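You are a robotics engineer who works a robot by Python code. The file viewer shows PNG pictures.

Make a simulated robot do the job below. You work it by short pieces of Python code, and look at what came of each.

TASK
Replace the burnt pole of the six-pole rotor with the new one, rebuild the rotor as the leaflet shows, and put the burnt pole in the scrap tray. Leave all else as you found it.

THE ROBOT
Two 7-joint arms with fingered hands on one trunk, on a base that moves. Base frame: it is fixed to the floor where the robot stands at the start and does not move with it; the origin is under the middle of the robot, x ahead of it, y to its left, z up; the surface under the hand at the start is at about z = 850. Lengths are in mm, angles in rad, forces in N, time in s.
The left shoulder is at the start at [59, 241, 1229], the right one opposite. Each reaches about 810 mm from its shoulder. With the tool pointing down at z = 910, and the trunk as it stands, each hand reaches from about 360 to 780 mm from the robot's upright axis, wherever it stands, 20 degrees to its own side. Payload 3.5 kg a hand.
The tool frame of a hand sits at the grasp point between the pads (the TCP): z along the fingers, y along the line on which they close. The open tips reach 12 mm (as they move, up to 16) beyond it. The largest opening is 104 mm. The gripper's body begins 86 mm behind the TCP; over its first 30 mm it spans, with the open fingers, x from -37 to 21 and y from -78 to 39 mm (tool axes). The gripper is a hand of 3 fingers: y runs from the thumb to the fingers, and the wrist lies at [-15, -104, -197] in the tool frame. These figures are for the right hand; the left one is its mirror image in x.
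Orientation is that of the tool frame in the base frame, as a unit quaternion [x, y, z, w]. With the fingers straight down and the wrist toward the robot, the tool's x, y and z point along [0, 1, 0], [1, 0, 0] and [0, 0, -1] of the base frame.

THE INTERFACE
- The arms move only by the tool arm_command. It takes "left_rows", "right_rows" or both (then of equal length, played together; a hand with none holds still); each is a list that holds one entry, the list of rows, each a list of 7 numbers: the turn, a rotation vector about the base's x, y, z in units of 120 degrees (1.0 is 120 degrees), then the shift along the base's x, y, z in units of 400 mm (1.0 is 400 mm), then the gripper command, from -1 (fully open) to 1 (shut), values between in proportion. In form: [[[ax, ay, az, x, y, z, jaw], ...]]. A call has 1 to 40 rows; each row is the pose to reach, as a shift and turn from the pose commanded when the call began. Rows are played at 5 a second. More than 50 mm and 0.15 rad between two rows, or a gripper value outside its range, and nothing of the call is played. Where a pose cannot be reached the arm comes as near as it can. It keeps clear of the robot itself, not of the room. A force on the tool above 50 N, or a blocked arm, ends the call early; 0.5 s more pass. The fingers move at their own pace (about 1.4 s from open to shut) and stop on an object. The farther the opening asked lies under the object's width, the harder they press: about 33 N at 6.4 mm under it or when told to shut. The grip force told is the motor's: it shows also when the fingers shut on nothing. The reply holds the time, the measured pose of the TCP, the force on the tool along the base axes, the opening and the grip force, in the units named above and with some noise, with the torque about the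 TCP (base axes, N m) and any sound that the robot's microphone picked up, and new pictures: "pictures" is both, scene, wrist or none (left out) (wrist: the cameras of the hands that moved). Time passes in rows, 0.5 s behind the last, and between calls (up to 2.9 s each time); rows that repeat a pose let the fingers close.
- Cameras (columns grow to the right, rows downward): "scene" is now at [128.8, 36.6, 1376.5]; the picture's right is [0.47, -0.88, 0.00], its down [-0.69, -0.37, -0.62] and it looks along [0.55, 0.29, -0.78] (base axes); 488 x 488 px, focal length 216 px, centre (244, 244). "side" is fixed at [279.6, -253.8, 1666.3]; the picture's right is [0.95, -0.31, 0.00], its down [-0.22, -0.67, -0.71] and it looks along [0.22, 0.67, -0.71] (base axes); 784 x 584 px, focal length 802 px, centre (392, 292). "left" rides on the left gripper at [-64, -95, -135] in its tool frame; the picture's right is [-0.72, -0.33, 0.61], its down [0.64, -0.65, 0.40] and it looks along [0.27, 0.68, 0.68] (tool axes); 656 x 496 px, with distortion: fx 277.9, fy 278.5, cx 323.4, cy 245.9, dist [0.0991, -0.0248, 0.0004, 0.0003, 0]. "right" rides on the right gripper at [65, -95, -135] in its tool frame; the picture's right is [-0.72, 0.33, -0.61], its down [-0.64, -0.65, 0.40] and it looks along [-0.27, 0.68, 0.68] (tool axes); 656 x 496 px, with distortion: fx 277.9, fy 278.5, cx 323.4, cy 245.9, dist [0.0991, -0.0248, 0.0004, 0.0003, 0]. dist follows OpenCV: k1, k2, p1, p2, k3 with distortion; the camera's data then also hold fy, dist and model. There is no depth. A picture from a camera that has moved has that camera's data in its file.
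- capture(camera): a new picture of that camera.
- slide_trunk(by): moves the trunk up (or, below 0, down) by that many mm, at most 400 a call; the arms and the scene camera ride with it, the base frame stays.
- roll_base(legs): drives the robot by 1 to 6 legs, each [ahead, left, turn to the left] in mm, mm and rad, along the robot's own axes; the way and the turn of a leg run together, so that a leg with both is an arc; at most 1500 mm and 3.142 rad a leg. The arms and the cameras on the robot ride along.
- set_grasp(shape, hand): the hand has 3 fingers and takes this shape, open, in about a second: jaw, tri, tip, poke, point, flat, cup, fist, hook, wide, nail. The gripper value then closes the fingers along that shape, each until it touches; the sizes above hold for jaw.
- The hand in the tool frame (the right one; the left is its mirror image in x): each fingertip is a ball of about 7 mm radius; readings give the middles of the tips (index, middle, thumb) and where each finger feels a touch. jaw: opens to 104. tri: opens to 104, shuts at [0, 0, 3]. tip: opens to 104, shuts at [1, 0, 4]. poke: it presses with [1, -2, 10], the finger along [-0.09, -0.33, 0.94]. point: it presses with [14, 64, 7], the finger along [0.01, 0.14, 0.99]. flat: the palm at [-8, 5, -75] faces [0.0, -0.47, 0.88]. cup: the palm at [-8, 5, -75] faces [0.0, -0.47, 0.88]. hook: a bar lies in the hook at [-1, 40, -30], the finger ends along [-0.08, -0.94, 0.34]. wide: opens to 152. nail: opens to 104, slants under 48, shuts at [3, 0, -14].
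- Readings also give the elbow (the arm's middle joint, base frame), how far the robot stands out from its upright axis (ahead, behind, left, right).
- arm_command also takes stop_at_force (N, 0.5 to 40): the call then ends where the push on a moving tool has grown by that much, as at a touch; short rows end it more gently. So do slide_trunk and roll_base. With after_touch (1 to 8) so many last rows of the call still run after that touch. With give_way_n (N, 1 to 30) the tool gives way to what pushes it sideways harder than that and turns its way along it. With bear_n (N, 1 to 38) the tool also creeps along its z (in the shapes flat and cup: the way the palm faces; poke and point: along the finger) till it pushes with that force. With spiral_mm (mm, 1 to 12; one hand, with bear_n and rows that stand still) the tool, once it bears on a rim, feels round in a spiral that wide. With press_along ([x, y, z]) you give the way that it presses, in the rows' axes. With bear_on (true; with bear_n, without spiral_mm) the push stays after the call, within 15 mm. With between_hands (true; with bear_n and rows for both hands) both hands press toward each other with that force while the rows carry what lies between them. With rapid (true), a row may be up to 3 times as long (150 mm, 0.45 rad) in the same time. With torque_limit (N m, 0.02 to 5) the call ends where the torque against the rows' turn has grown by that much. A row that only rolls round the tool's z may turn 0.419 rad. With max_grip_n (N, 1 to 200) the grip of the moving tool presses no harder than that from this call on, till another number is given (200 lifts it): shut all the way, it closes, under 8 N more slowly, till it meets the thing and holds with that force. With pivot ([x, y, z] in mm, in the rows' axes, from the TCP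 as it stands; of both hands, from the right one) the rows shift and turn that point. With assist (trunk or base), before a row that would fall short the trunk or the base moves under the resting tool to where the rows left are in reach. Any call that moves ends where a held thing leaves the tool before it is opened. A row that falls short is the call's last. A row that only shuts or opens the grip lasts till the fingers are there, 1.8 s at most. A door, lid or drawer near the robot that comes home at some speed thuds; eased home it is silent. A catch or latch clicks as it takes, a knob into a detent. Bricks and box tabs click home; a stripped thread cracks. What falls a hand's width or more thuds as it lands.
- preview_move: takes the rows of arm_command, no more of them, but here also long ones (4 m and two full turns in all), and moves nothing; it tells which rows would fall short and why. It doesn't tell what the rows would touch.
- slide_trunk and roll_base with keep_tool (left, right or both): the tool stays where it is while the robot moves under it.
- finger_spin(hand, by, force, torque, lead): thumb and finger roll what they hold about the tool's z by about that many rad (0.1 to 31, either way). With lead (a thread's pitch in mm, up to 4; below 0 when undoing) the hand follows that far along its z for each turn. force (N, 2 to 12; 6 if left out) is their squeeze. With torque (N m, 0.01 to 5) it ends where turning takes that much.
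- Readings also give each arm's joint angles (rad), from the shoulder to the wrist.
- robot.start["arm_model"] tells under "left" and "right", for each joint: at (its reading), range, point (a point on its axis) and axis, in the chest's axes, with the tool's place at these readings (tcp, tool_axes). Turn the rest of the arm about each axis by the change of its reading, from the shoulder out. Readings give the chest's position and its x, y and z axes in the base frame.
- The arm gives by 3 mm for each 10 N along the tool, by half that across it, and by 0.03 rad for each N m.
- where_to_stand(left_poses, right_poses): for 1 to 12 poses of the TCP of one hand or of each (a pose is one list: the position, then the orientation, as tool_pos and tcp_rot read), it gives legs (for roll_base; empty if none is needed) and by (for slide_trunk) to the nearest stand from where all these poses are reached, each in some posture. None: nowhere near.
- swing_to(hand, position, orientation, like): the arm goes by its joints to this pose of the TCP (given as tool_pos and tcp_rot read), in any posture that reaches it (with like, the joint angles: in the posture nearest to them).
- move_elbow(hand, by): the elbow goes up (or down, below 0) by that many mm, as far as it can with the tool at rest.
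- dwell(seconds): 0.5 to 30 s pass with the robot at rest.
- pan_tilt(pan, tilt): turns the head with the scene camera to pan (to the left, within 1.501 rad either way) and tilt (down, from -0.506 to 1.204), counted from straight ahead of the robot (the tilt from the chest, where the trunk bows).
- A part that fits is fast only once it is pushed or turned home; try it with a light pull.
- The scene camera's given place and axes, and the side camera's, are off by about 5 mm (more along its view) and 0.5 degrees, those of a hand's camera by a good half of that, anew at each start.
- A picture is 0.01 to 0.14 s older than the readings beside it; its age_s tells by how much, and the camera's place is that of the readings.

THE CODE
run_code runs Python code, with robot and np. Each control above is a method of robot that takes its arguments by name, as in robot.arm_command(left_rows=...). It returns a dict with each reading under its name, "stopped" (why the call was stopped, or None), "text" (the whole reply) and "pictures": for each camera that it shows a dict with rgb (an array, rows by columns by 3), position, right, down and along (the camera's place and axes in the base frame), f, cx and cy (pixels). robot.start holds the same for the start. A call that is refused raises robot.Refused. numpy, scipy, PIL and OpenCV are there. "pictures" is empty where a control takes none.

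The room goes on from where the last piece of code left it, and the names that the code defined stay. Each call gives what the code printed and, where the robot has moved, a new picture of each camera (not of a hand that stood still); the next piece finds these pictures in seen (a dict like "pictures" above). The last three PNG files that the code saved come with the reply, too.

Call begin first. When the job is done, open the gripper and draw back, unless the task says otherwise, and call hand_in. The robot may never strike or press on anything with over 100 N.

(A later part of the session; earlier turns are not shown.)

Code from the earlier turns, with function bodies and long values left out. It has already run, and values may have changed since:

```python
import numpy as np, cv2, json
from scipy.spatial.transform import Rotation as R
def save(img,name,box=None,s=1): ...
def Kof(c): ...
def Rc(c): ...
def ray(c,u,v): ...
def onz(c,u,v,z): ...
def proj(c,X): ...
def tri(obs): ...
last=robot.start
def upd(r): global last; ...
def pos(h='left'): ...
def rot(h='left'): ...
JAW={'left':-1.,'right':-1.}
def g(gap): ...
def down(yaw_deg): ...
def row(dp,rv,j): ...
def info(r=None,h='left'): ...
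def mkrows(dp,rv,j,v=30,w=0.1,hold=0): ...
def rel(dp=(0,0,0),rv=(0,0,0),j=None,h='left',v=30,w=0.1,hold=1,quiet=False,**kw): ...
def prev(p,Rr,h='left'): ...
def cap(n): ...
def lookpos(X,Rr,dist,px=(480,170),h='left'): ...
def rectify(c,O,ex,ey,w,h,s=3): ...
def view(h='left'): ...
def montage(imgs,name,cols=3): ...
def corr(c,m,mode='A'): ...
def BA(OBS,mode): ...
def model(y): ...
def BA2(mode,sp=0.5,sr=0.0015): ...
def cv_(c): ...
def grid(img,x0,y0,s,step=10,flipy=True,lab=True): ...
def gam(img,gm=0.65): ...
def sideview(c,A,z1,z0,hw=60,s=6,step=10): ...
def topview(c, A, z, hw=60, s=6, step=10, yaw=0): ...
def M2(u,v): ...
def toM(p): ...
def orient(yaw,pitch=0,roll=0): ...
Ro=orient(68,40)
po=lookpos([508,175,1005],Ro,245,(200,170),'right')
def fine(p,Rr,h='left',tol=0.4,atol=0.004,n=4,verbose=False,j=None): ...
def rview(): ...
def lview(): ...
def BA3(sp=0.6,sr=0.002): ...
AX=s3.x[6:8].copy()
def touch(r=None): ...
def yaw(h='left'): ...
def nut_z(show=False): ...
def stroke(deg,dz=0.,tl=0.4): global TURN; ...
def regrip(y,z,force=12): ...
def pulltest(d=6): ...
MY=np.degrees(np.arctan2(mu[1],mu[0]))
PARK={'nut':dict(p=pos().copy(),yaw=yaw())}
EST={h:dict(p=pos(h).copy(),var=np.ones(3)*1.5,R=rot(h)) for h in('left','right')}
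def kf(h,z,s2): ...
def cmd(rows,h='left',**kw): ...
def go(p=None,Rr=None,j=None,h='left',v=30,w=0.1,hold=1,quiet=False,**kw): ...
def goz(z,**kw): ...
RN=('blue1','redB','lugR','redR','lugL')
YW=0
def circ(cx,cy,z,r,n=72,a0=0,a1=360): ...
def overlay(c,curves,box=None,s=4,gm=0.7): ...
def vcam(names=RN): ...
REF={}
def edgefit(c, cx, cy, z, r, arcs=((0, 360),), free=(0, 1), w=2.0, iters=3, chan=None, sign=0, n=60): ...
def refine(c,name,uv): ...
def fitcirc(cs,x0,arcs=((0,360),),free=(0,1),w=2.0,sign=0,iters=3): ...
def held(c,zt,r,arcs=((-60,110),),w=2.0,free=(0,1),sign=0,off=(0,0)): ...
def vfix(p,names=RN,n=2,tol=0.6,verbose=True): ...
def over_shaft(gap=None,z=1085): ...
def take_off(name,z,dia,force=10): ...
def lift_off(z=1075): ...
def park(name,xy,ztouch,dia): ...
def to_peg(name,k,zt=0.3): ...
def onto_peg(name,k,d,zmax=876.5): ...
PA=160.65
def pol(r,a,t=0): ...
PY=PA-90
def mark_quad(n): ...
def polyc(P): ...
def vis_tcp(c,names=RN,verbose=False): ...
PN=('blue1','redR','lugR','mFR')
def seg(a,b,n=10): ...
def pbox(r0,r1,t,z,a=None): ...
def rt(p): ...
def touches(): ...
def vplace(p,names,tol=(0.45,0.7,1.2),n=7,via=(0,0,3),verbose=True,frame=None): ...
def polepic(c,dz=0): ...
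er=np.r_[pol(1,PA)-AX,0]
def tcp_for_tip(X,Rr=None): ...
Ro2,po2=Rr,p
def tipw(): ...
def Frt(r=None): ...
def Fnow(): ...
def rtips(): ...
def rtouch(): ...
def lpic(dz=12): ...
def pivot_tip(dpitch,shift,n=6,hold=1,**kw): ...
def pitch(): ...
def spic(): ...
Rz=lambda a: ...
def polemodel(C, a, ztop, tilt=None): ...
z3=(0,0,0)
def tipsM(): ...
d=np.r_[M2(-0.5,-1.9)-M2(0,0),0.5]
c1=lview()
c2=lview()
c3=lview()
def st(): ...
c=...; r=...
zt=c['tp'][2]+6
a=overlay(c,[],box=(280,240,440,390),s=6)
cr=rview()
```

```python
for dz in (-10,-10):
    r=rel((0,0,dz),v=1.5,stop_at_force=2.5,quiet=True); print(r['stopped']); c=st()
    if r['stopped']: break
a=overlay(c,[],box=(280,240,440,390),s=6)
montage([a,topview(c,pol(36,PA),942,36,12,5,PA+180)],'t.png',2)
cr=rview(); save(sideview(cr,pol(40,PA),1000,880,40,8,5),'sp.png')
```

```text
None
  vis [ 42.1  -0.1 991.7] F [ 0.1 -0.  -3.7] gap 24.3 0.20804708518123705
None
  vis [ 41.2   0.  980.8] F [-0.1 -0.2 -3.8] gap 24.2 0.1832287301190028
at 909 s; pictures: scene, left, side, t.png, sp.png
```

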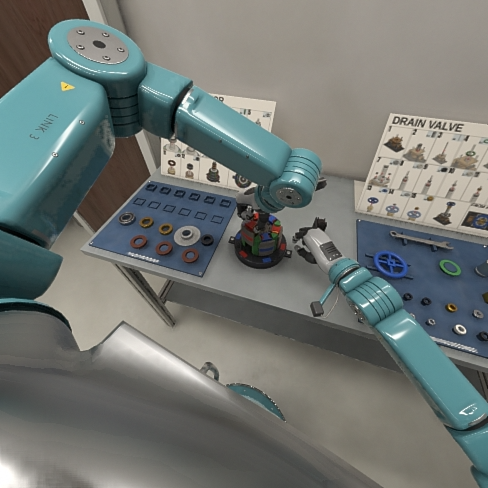

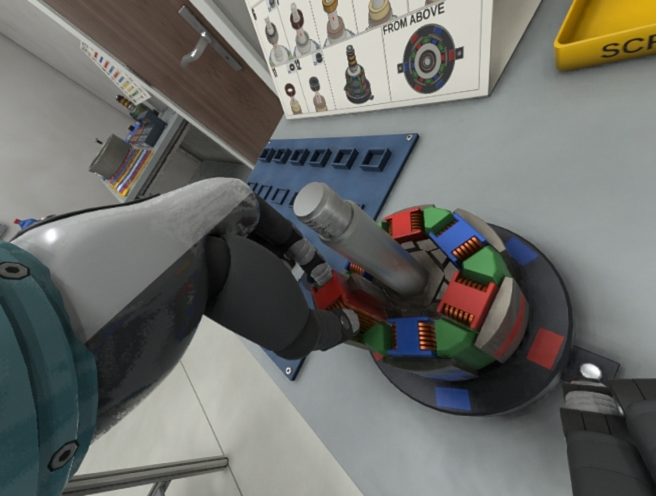

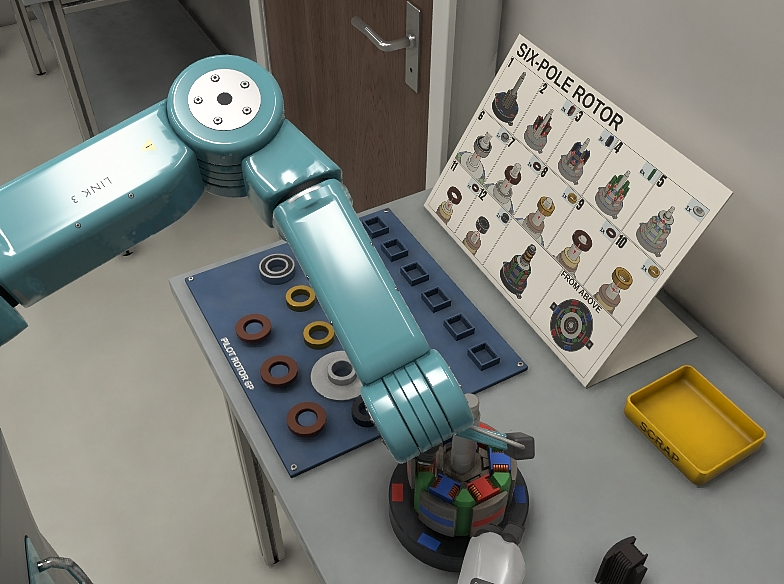

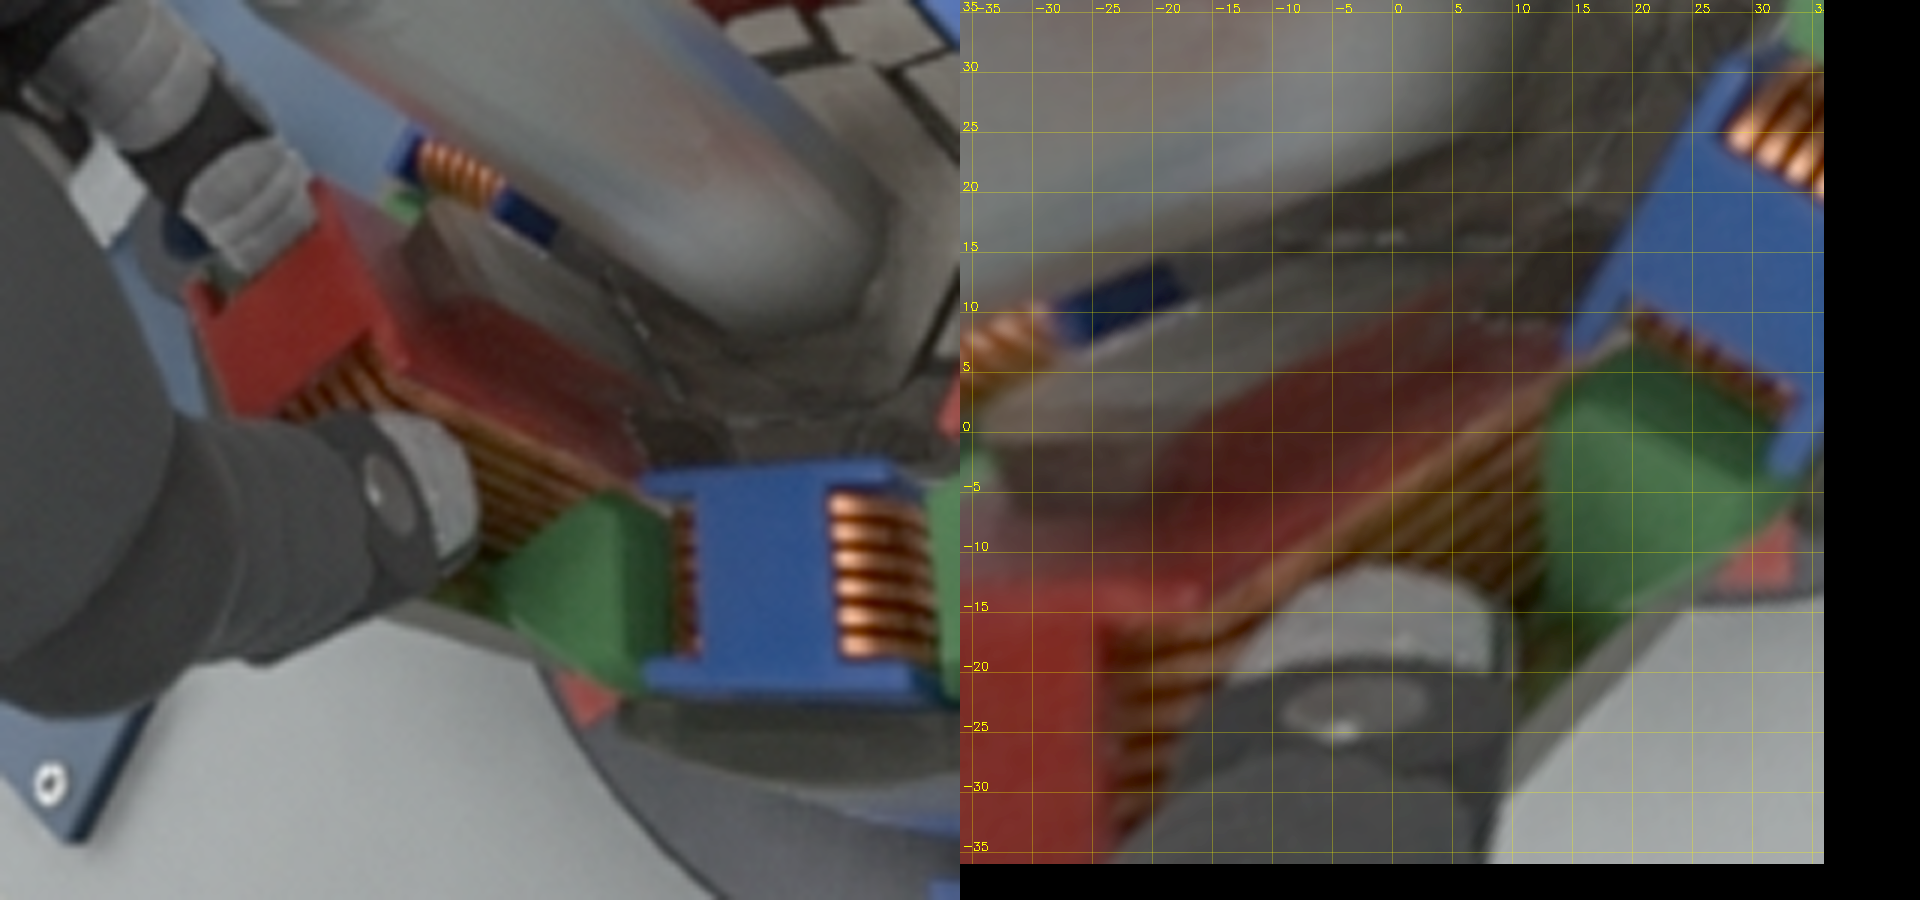

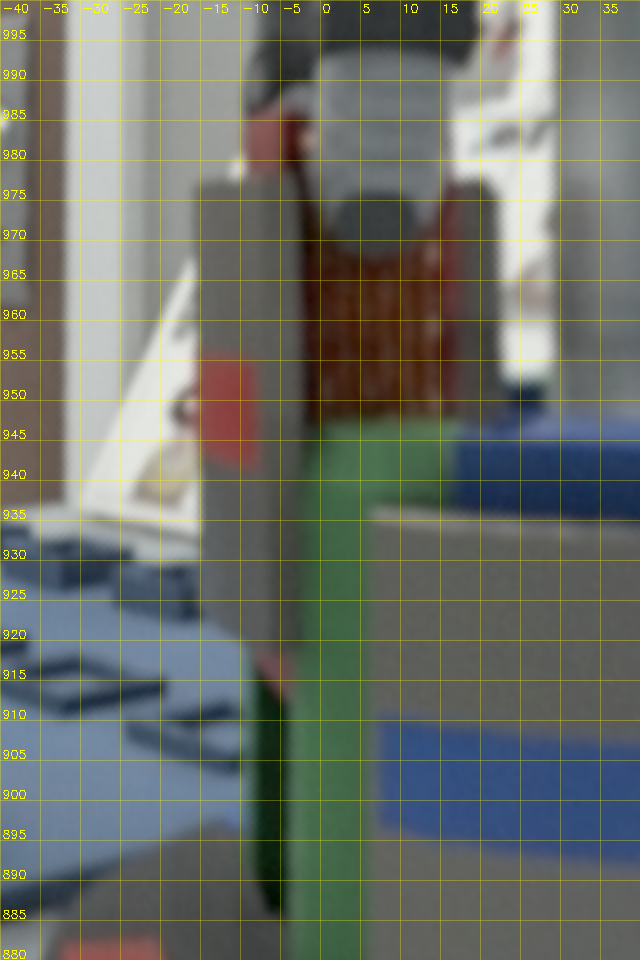

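```python
r=rel((0,0,-24),v=1.5,stop_at_force=2.5,quiet=True); print(r['stopped']); c=st(); touch()
s0=sideview(rview(),pol(40,PA),1000,880,40,6,5)
for f in (9,6,4,2.5):
    r=cmd([row(z3,z3,g(8))]*4,max_grip_n=f); print(f,r['stopped'],r['left_finger_gap'],r['left_grip_force'],r.get('left_mean force'),r.get('left_touch'),[l for l in r['text'].split('\n') if 'sound' in l or 'heard' in l])
    if r['left_finger_gap']<22 or r['stopped']: break
s1=sideview(rview(),pol(40,PA),1000,880,40,6,5)
montage([s0,s1],'sp.png',2)
```

```text
stopped in row 15 (left hand): the force on the tool changed by as much as was asked; the commanded pose now lies on the row's line, as far along as the tool got
  vis [ 41.7  -0.3 961.6] F [ 0.5  0.2 -2.8] gap 24.2 0.2194829980180671
   tips [[-1.2, 17.9, 3.8], [9.0, -2.5, -57.7], [-0.2, -18.2, 2.3]] touch [[-0.8, 13.1, 4.2], None, [-0.3, -12.7, 2.2]] meanF [-0.51, -0.04, -2.75] []
9 None 24.4 9.6 [-0.37, 0.02, -2.72] [[-0.6, 13.6, 4.2], None, [0.4, -13.3, 3.4]] []
6 None 25.0 6.4 [0.02, 0.03, -2.79] [[0.5, 13.9, 3.9], None, [-1.0, -15.4, 5.2]] []
4 None 22.6 4.5 [0.52, 0.12, -1.71] [[-0.9, 15.6, 6.1], None, [-0.4, -13.7, 3.6]] []
2.5 None 25.0 2.5 [0.65, -0.1, -1.39] [[-1.7, 15.2, 5.1], None, [-0.4, -14.1, 3.3]] []
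at 917 s; pictures: scene, left, side, sp.png
```

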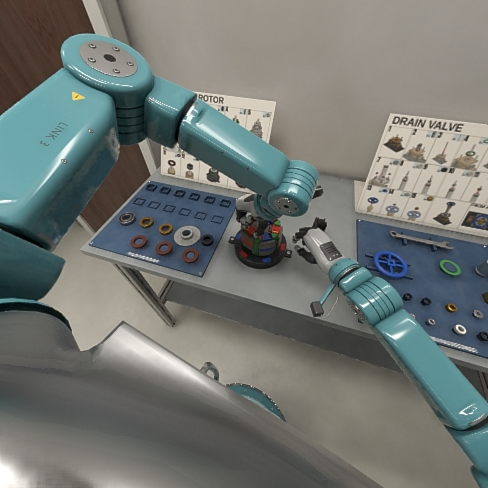

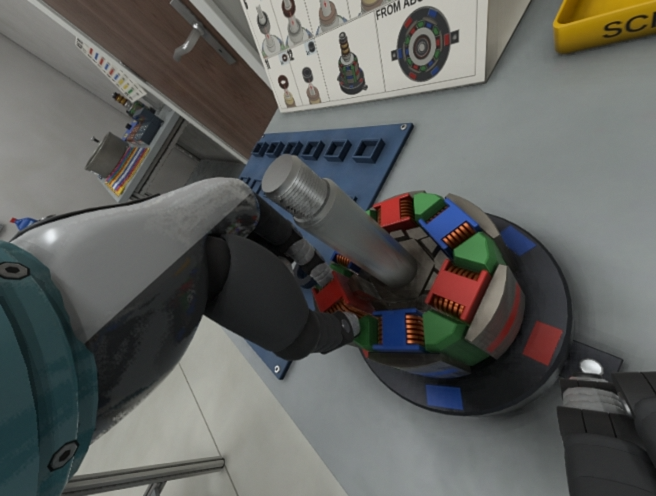

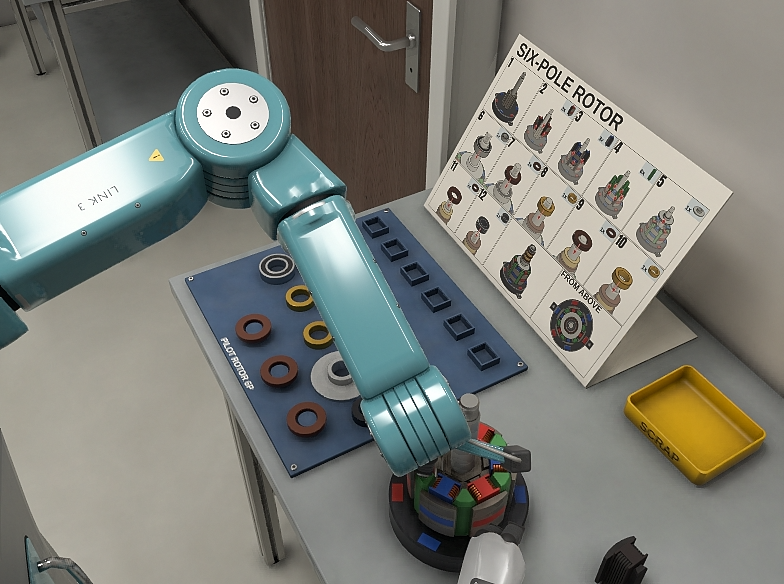

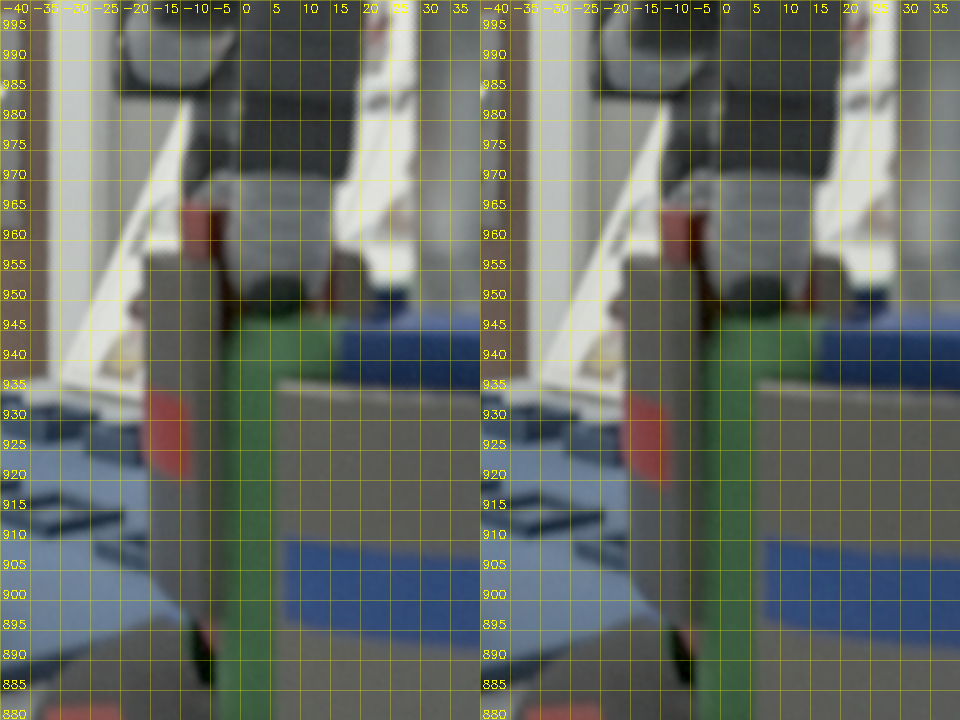

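```python
def snd(r): return [l for l in r['text'].split('\n') if 'sound' in l or 'heard' in l or 'click' in l or 'thud' in l]
for f in (1.5,1):
    r=cmd([row(z3,z3,g(8))]*6,max_grip_n=f); print(f,r['stopped'],r['left_finger_gap'],r['left_grip_force'],r.get('left_mean force'),r.get('left_touch'),snd(r))
s0=sideview(rview(),pol(40,PA),1000,880,40,6,5)
r=cmd([row(z3,z3,g(x)) for x in (20,23,25,27,29,31,33,33)]); print(r['stopped'],r['left_finger_gap'],r['left_grip_force'],r.get('left_mean force'),r.get('left_touch'),snd(r))
s1=sideview(rview(),pol(40,PA),1000,880,40,6,5)
montage([s0,s1],'sp.png',2)
```

```text
1.5 stopped in row 4 (left hand): the held thing left the tool; the commanded pose is now the measured one 10.9 1.8 [0.26, 0.08, -0.9] None []
1 None 9.0 0.0 [-0.12, -0.04, 0.14] None []
None 32.4 0.1 [-0.07, -0.01, 0.16] None []
at 922 s; pictures: scene, left, side, sp.png
```

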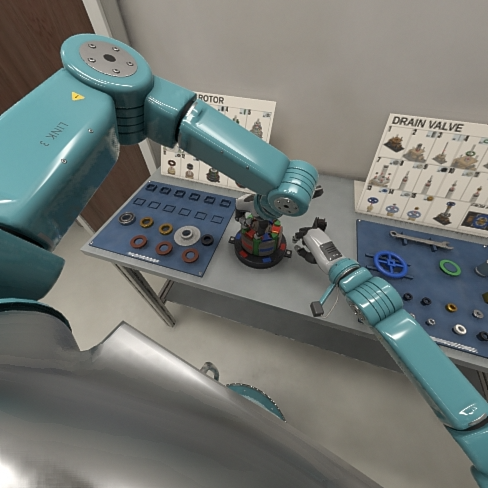

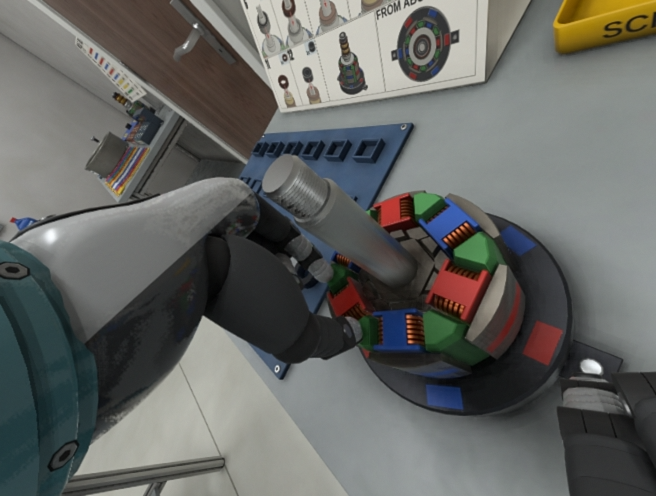

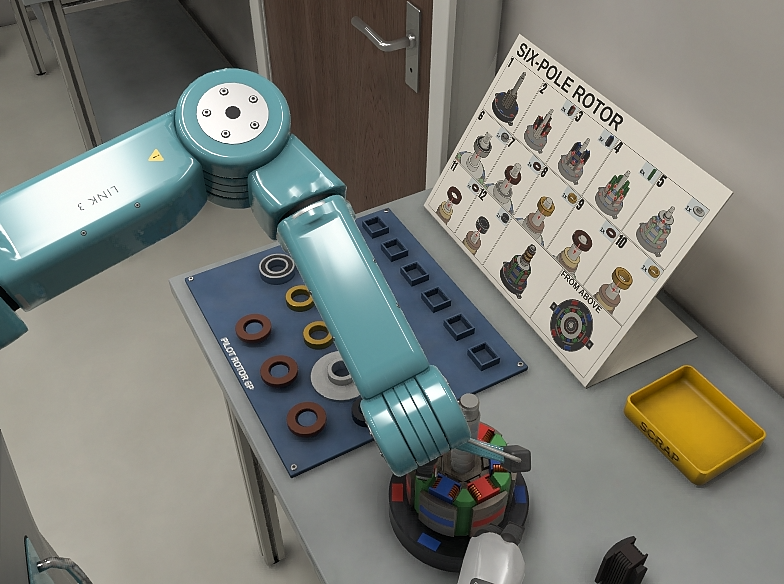

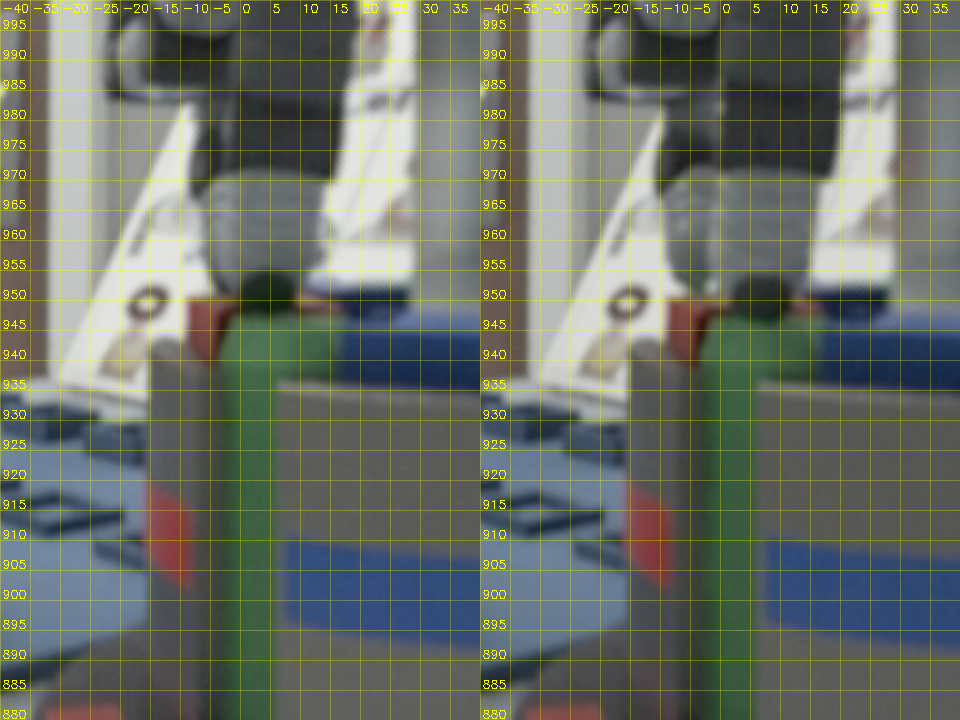

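```python
EST['left']['p']=vcam(PN)['tp'].copy()
rel((0,0,10),v=5,quiet=True)
cmd([row(z3,z3,g(x)) for x in (20,8,2,2,2)],max_grip_n=10)
go(np.r_[pol(39.5,PA),968],down(PY),v=3,quiet=True)
r=rel((0,0,-12),v=1.5,stop_at_force=8,quiet=True); print(r['stopped'],snd(r)); c=st(); touch()
s0=sideview(rview(),pol(40,PA),1000,880,40,6,5)
rel((0,0,25),v=8,quiet=True)
rel(er*40+[0,0,20],v=15,quiet=True)
go((428,275,1000),down(PY),j=g(44),v=20)
go((428,275,978),down(PY),v=15,stop_at_force=4)
c=vcam(('blue1','redR','lugR','mFR','redB','lugL','mNR')); print(c['err'],c['tp'],pos())
A=pol(36,PA)
montage([topview(c,A,942,36,12,5,PA+180),topview(c,A,950,36,12,5,PA+180)],'t.png',2); save(s0,'sp.png')
```

```text
stopped in row 8 (left hand): the force on the tool changed by as much as was asked; the commanded pose now lies on the row's line, as far along as the tool got []
  vis [ 39.7   0.2 963.7] F [-0.3 -0.6  2. ] gap 0.0 0.1824597275459644
   tips [[-2.4, 2.7, 4.5], [8.8, -3.7, -46.3], [0.8, -7.2, 3.8]] touch None meanF [0.51, 0.43, 2.04] []
t=933.9 left pos [ 427.2  277.9 1000.7] yaw 70.5 z [0.002, -0.0, -1.0] F [-0.3, -0.2, -0.4] M [0.0, 0.04, 0.02] gap 42.5 grip 0.0 stop: None
t=935.4 left pos [426.4 275.6 977.5] yaw 70.5 z [0.0, 0.002, -1.0] F [0.5, 0.0, 0.3] M [-0.03, 0.02, 0.0] gap 42.8 grip 0.1 stop: None
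0.3405417596152662 [427.44 276.25 980.14] [426.4 275.6 977.5]
at 935 s; pictures: scene, left, side, t.png, sp.png
```

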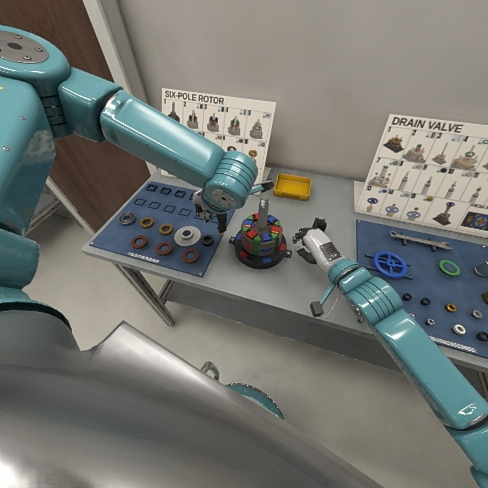

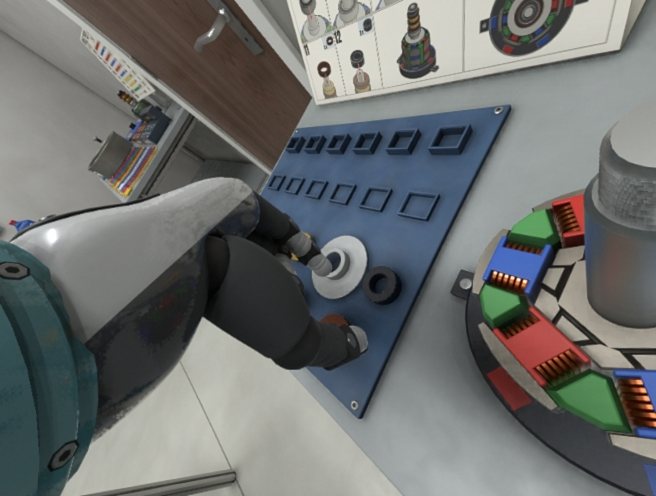

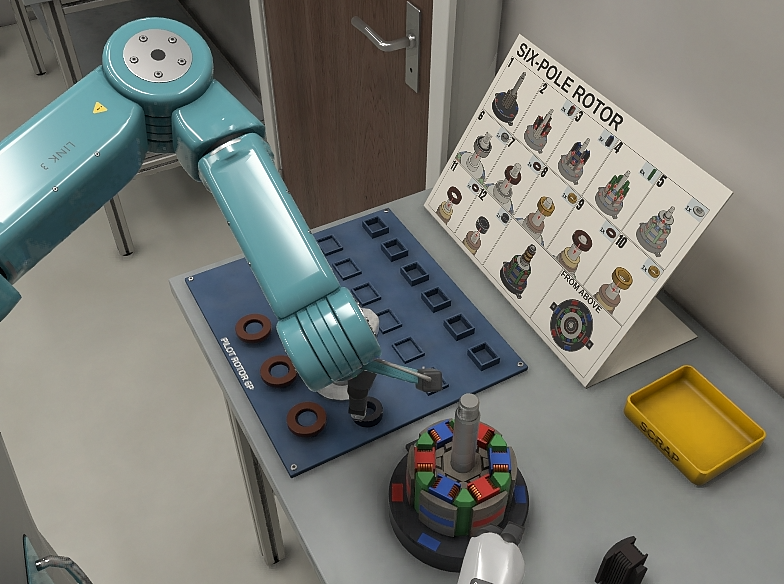

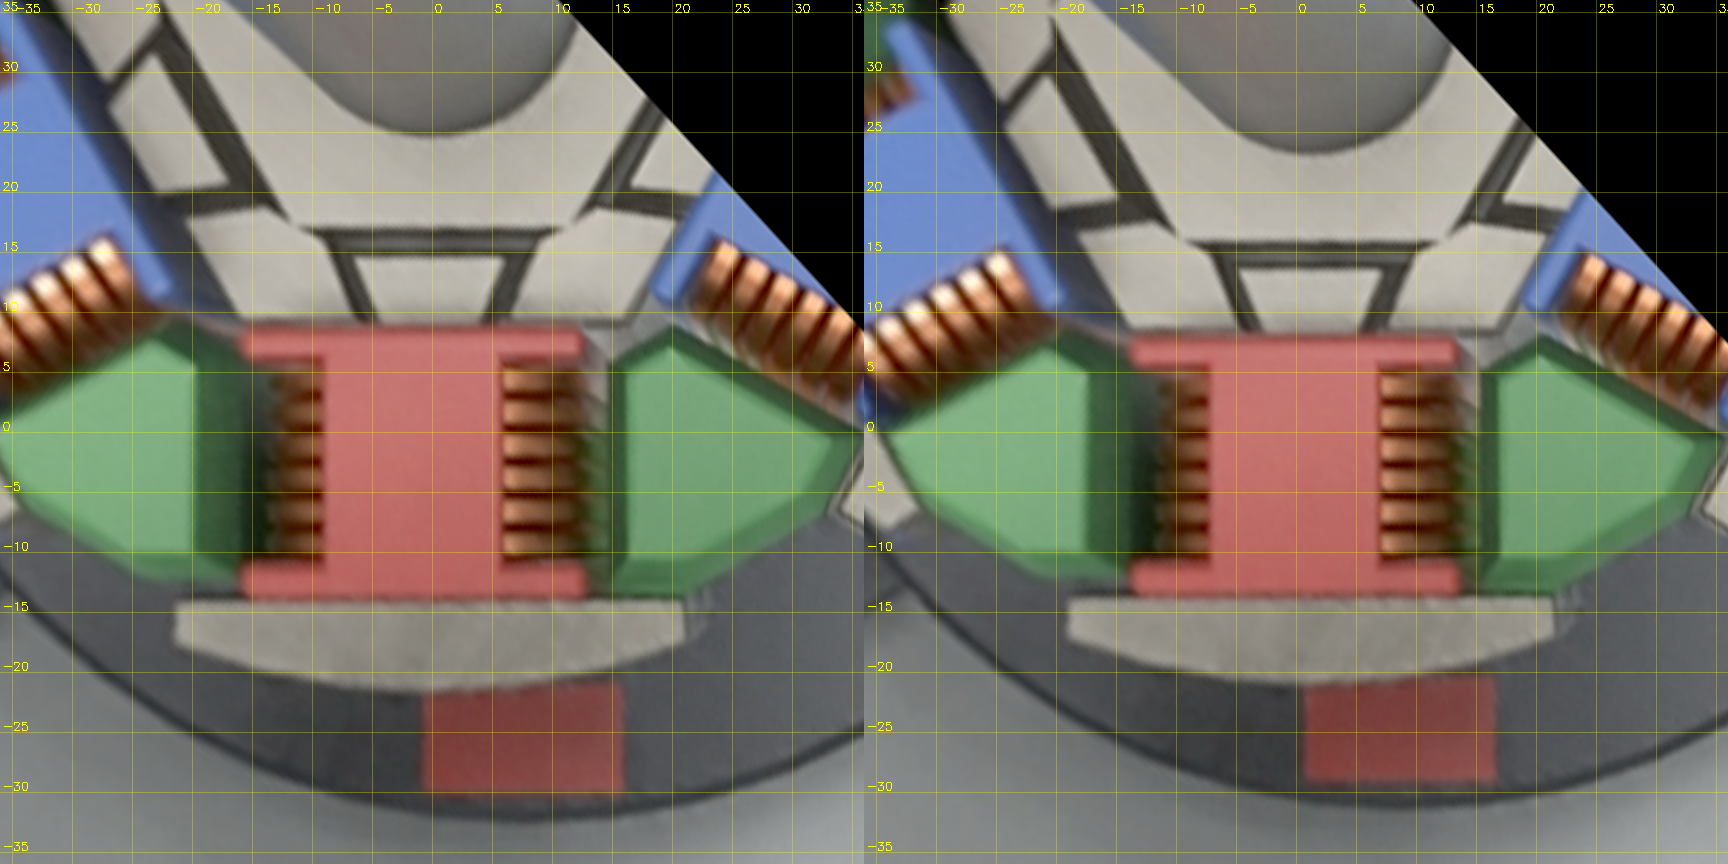

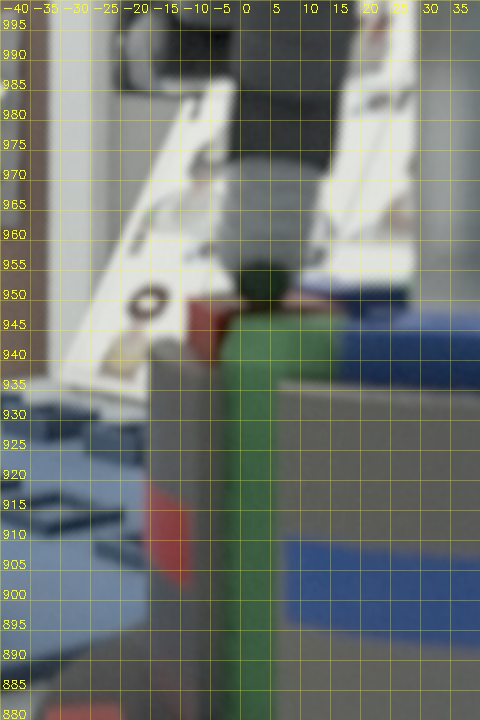

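```python
for k,v in PARK.items(): print(k,{a:b for a,b in v.items() if not isinstance(b,dict)} if isinstance(v,dict) else v)
print({k:(list(v) if isinstance(v,dict) else type(v)) for k,v in REF.items()}); print(RN,YW,Ro.as_matrix())
```

```text
nut {'p': array([448. , 323.9, 869.3]), 'yaw': np.float64(10.711671385666552)}
w3 {'p': array([375.91, 333.04, 874.68]), 'yaw': np.float64(10.46230961518356)}
r2 {'p': array([426.42, 468.05, 870.7 ]), 'rd': array([424.9, 466.4, 870.7]), 'yaw': np.float64(10.388801426474938)}
w2 {'p': array([359.35, 416.15, 875.6 ]), 'rd': array([358.8, 414.9, 875.6]), 'yaw': np.float64(10.388857815469606)}
r1 {'p': array([417.68, 542.52, 870.2 ]), 'rd': array([419.4, 542.5, 870.2]), 'yaw': np.float64(10.300913480063182)}
w1 {'p': array([343.88, 500.71, 875.7 ]), 'rd': array([343.6, 500.8, 875.7]), 'yaw': np.float64(10.462203113274112)}
brg {'p': array([399.97, 610.45, 874.2 ]), 'rd': array([400.5, 610.6, 874.2]), 'yaw': np.float64(10.550147879263394)}
plate {'p': array([437.51, 392.63, 875.  ]), 'rd': array([435.2, 393. , 875. ]), 'yaw': np.float64(10.227342908119729)}
{'w3': ['position', 'right', 'down', 'along', 'f', 'cx', 'cy', 'fy', 'dist', 'model', 'age_s', 'rgb', 'tp', 'tq', 'h', 'err'], 'r2': ['position', 'right', 'down', 'along', 'f', 'cx', 'cy', 'fy', 'dist', 'model', 'age_s', 'rgb', 'tp', 'tq', 'h', 'err'], 'w2': ['position', 'right', 'down', 'along', 'f', 'cx', 'cy', 'fy', 'dist', 'model', 'age_s', 'rgb', 'tp', 'tq', 'h', 'err'], 'r1': ['position', 'right', 'down', 'along', 'f', 'cx', 'cy', 'fy', 'dist', 'model', 'age_s', 'rgb', 'tp', 'tq', 'h', 'err'], 'w1': ['position', 'right', 'down', 'along', 'f', 'cx', 'cy', 'fy', 'dist', 'model', 'age_s', 'rgb', 'tp', 'tq', 'h', 'err'], 'brg': ['position', 'right', 'down', 'along', 'f', 'cx', 'cy',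 'fy', 'dist', 'model', 'age_s', 'rgb', 'tp', 'tq', 'h', 'err'], 'plate': ['position', 'right', 'down', 'along', 'f', 'cx', 'cy', 'fy', 'dist', 'model', 'age_s', 'rgb', 'tp', 'tq', 'h', 'err']}
('blue1', 'redB', 'lugR', 'redR', 'lugL') 0 [[-0.93  0.29  0.24]
 [ 0.37  0.71  0.6 ]
 [ 0.    0.64 -0.77]]
at 935 s; pictures: none, as the robot has not moved
```

```python
go(po2+[30,-30,70],Ro2,h='right',v=20,quiet=True)
go(po+[-10,-60,30],Ro,h='right',v=25,quiet=True)
go(po,Ro,h='right',v=15,stop_at_force=4)
go((435,393,1000),down(40),v=25,quiet=True)
upd(robot.set_grasp(shape='tri',hand='left')); JAW['left']=-1
Pp=PARK['plate']['p']
go(np.r_[Pp[:2],960],down(MY),j=g(54),v=25,quiet=True)
go(np.r_[Pp[:2],910],down(MY),v=15)
c=lview(); c0=PARK['plate']['c']
x,e=fitcirc([c],[436,393,865.5,44],arcs=((-70,120),),free=(0,1,3),w=3); print(x,e)
x2,e2=fitcirc([c],[436,393,876,18.5],arcs=((-70,120),),free=(0,1,3),w=2); print(x2,e2)
save(overlay(c,[circ(*x),circ(*x2,36)],s=6),'l.png')
save(sideview(rview(),AX,1070,920,60,6),'sp.png')
```

```text
t=941.5 right pos [ 583.    62.1 1001.8] yaw 67.7 z [0.244, 0.6, -0.762] F [0.3, -0.2, 0.4] M [-0.01, 0.03, -0.03] gap 5.2 grip 0.0 stop: None
t=947.3 left pos [436.9 391.9 909. ] yaw 10.6 z [-0.002, 0.001, -1.0] F [0.2, 0.4, 0.6] M [0.01, 0.01, -0.05] gap 53.9 grip 0.1 stop: None
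[436.48 396.17 865.5   41.19] 0.3396655096085482
[435.2  392.68 876.    18.31] 0.17525962375191523
at 947 s; pictures: scene, right, left, side, l.png, sp.png
```

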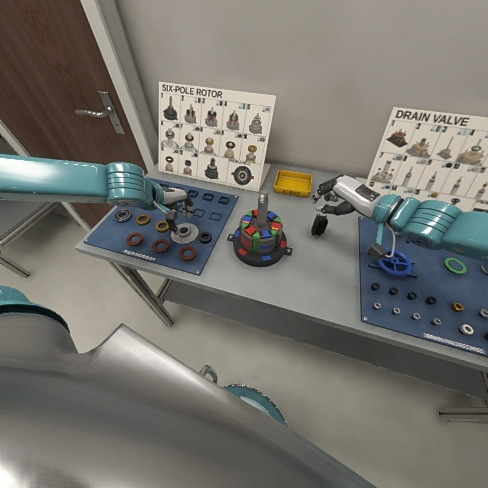

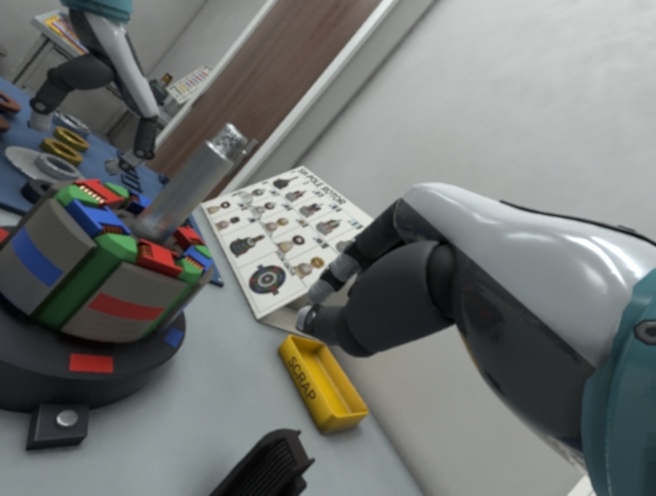

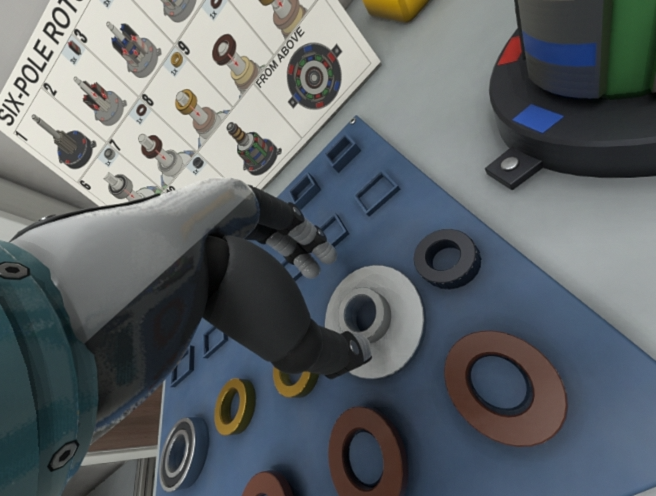

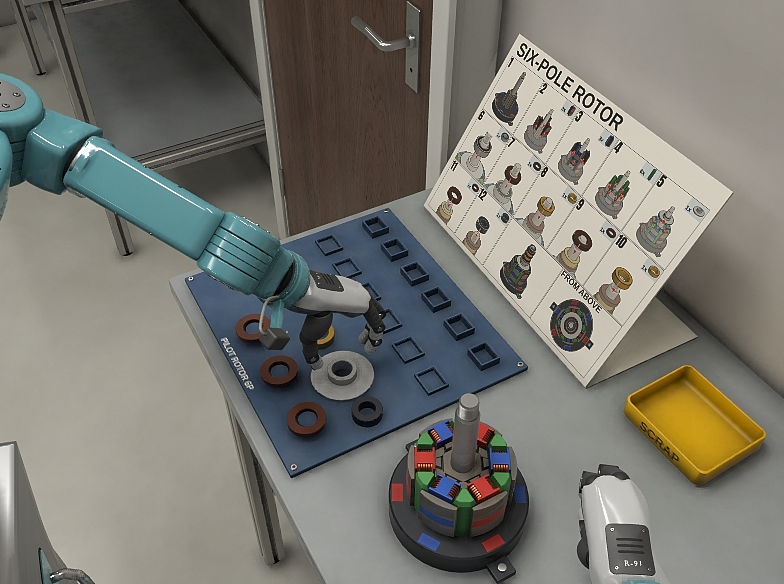

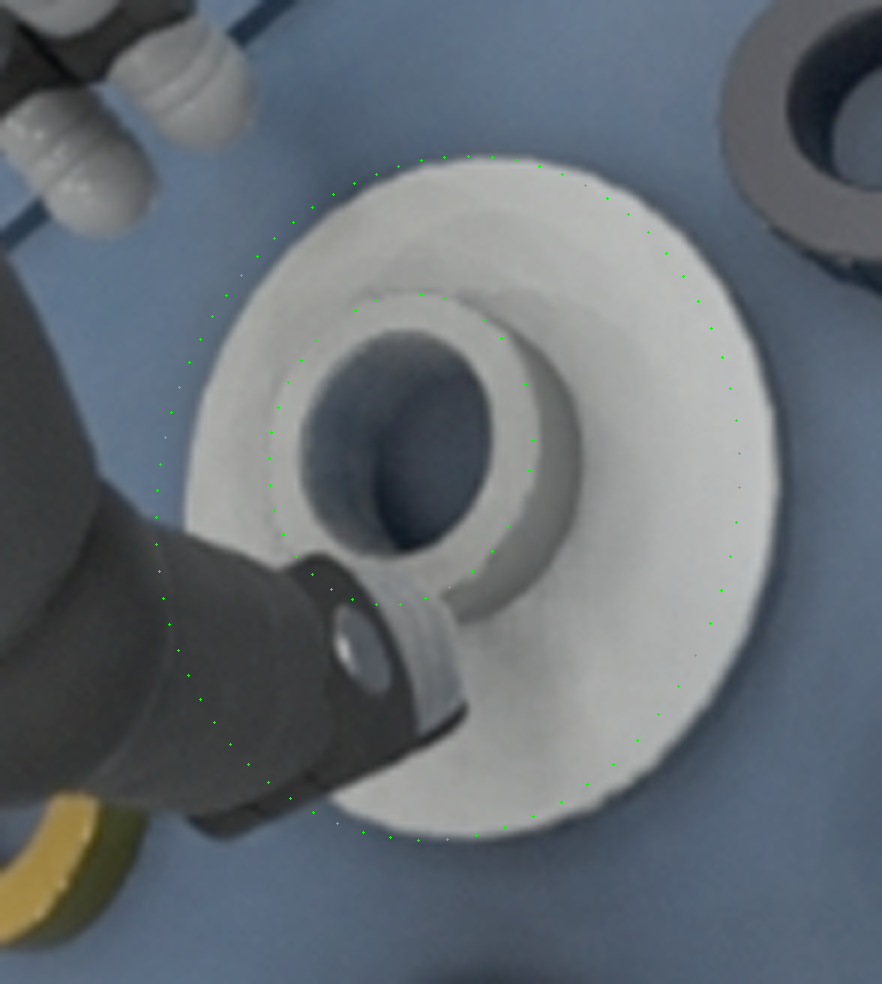

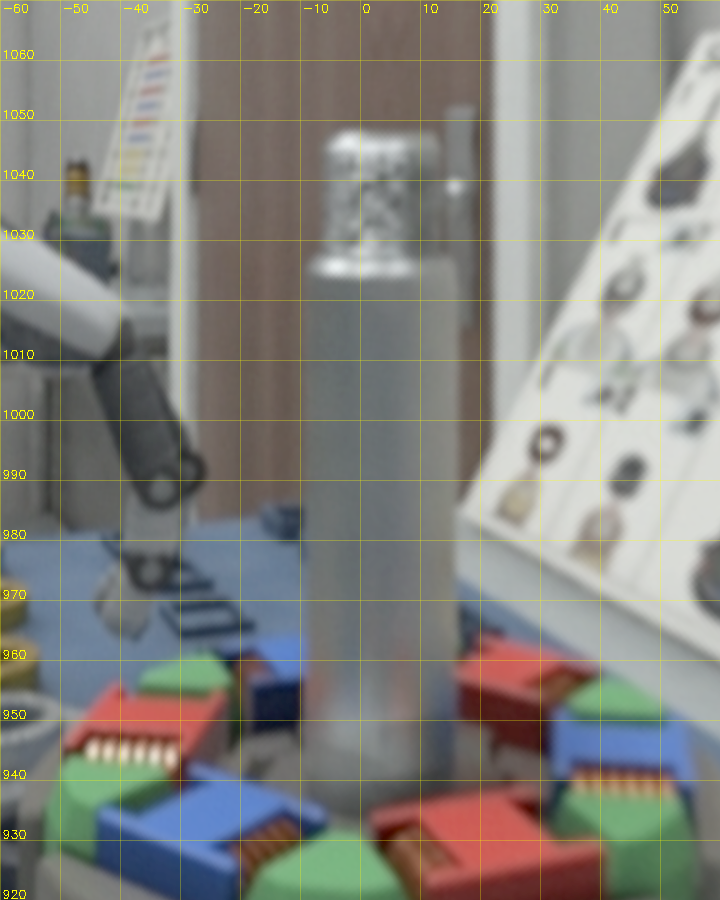

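```python
d=x2[:2]-c['tp'][:2]
rel(np.r_[d,-22],v=8,quiet=True)
c=lview(); x2,e2=fitcirc([c],[c['tp'][0],c['tp'][1],876,18.4],arcs=((-60,110),),w=2); d=x2[:2]-c['tp'][:2]; print(d,e2,pos())
r=rel(np.r_[d*0.8,877.5-pos()[2]],v=2.5,stop_at_force=2.5); 
r=rel(j=g(19),hold=5,max_grip_n=10); touch()
c1=lview()
r=rel((0,0,25),v=4,stop_at_force=6); upd(robot.dwell(seconds=0.5)); touch()
c2=lview(); xo,e=held(c2,-1,18.4); print(xo[:2]-c2['tp'][:2],e)
montage([overlay(c1,[circ(*x2,36)],box=(270,220,430,400),s=5),overlay(c2,[circ(*xo,36)],box=(270,220,430,400),s=5)],'l.png',2)
```

```text
[0.26 0.44] 0.14165020781885002 [435.7 392.1 887.9]
t=949.6 left pos [435.4 392.  876.1] yaw 10.6 z [-0.003, 0.003, -1.0] F [0.3, -0.6, 0.0] M [-0.03, 0.0, -0.03] gap 53.9 grip 0.0 stop: None
t=951.6 left pos [435.3 392.  875.8] yaw 10.6 z [-0.003, 0.003, -1.0] F [-0.5, 0.4, 0.1] M [-0.03, -0.01, 0.01] gap 32.8 grip 9.8 stop: None
   tips [[-9.4, 22.1, 3.2], [9.1, 21.9, 3.8], [-0.2, -23.8, 2.5]] touch [[-6.6, 18.0, 4.1], [6.8, 17.6, 3.9], [-0.6, -19.2, 3.2]] meanF [0.13, -0.13, 0.09] []
t=953.4 left pos [436.6 395.5 900.6] yaw 10.6 z [-0.003, 0.003, -1.0] F [0.1, 0.3, -1.2] M [0.02, -0.03, 0.02] gap 32.9 grip 9.9 stop: None
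   tips [[-9.4, 22.1, 3.2], [9.1, 21.9, 3.8], [-0.2, -23.8, 2.5]] touch [[-6.5, 17.2, 4.3], [6.6, 16.9, 3.5], [-0.1, -18.9, 3.5]] meanF [0.23, 0.13, -0.84] []
[ 0.7  -0.75] 0.17172828334944124
at 954 s; pictures: scene, left, side, l.png
```

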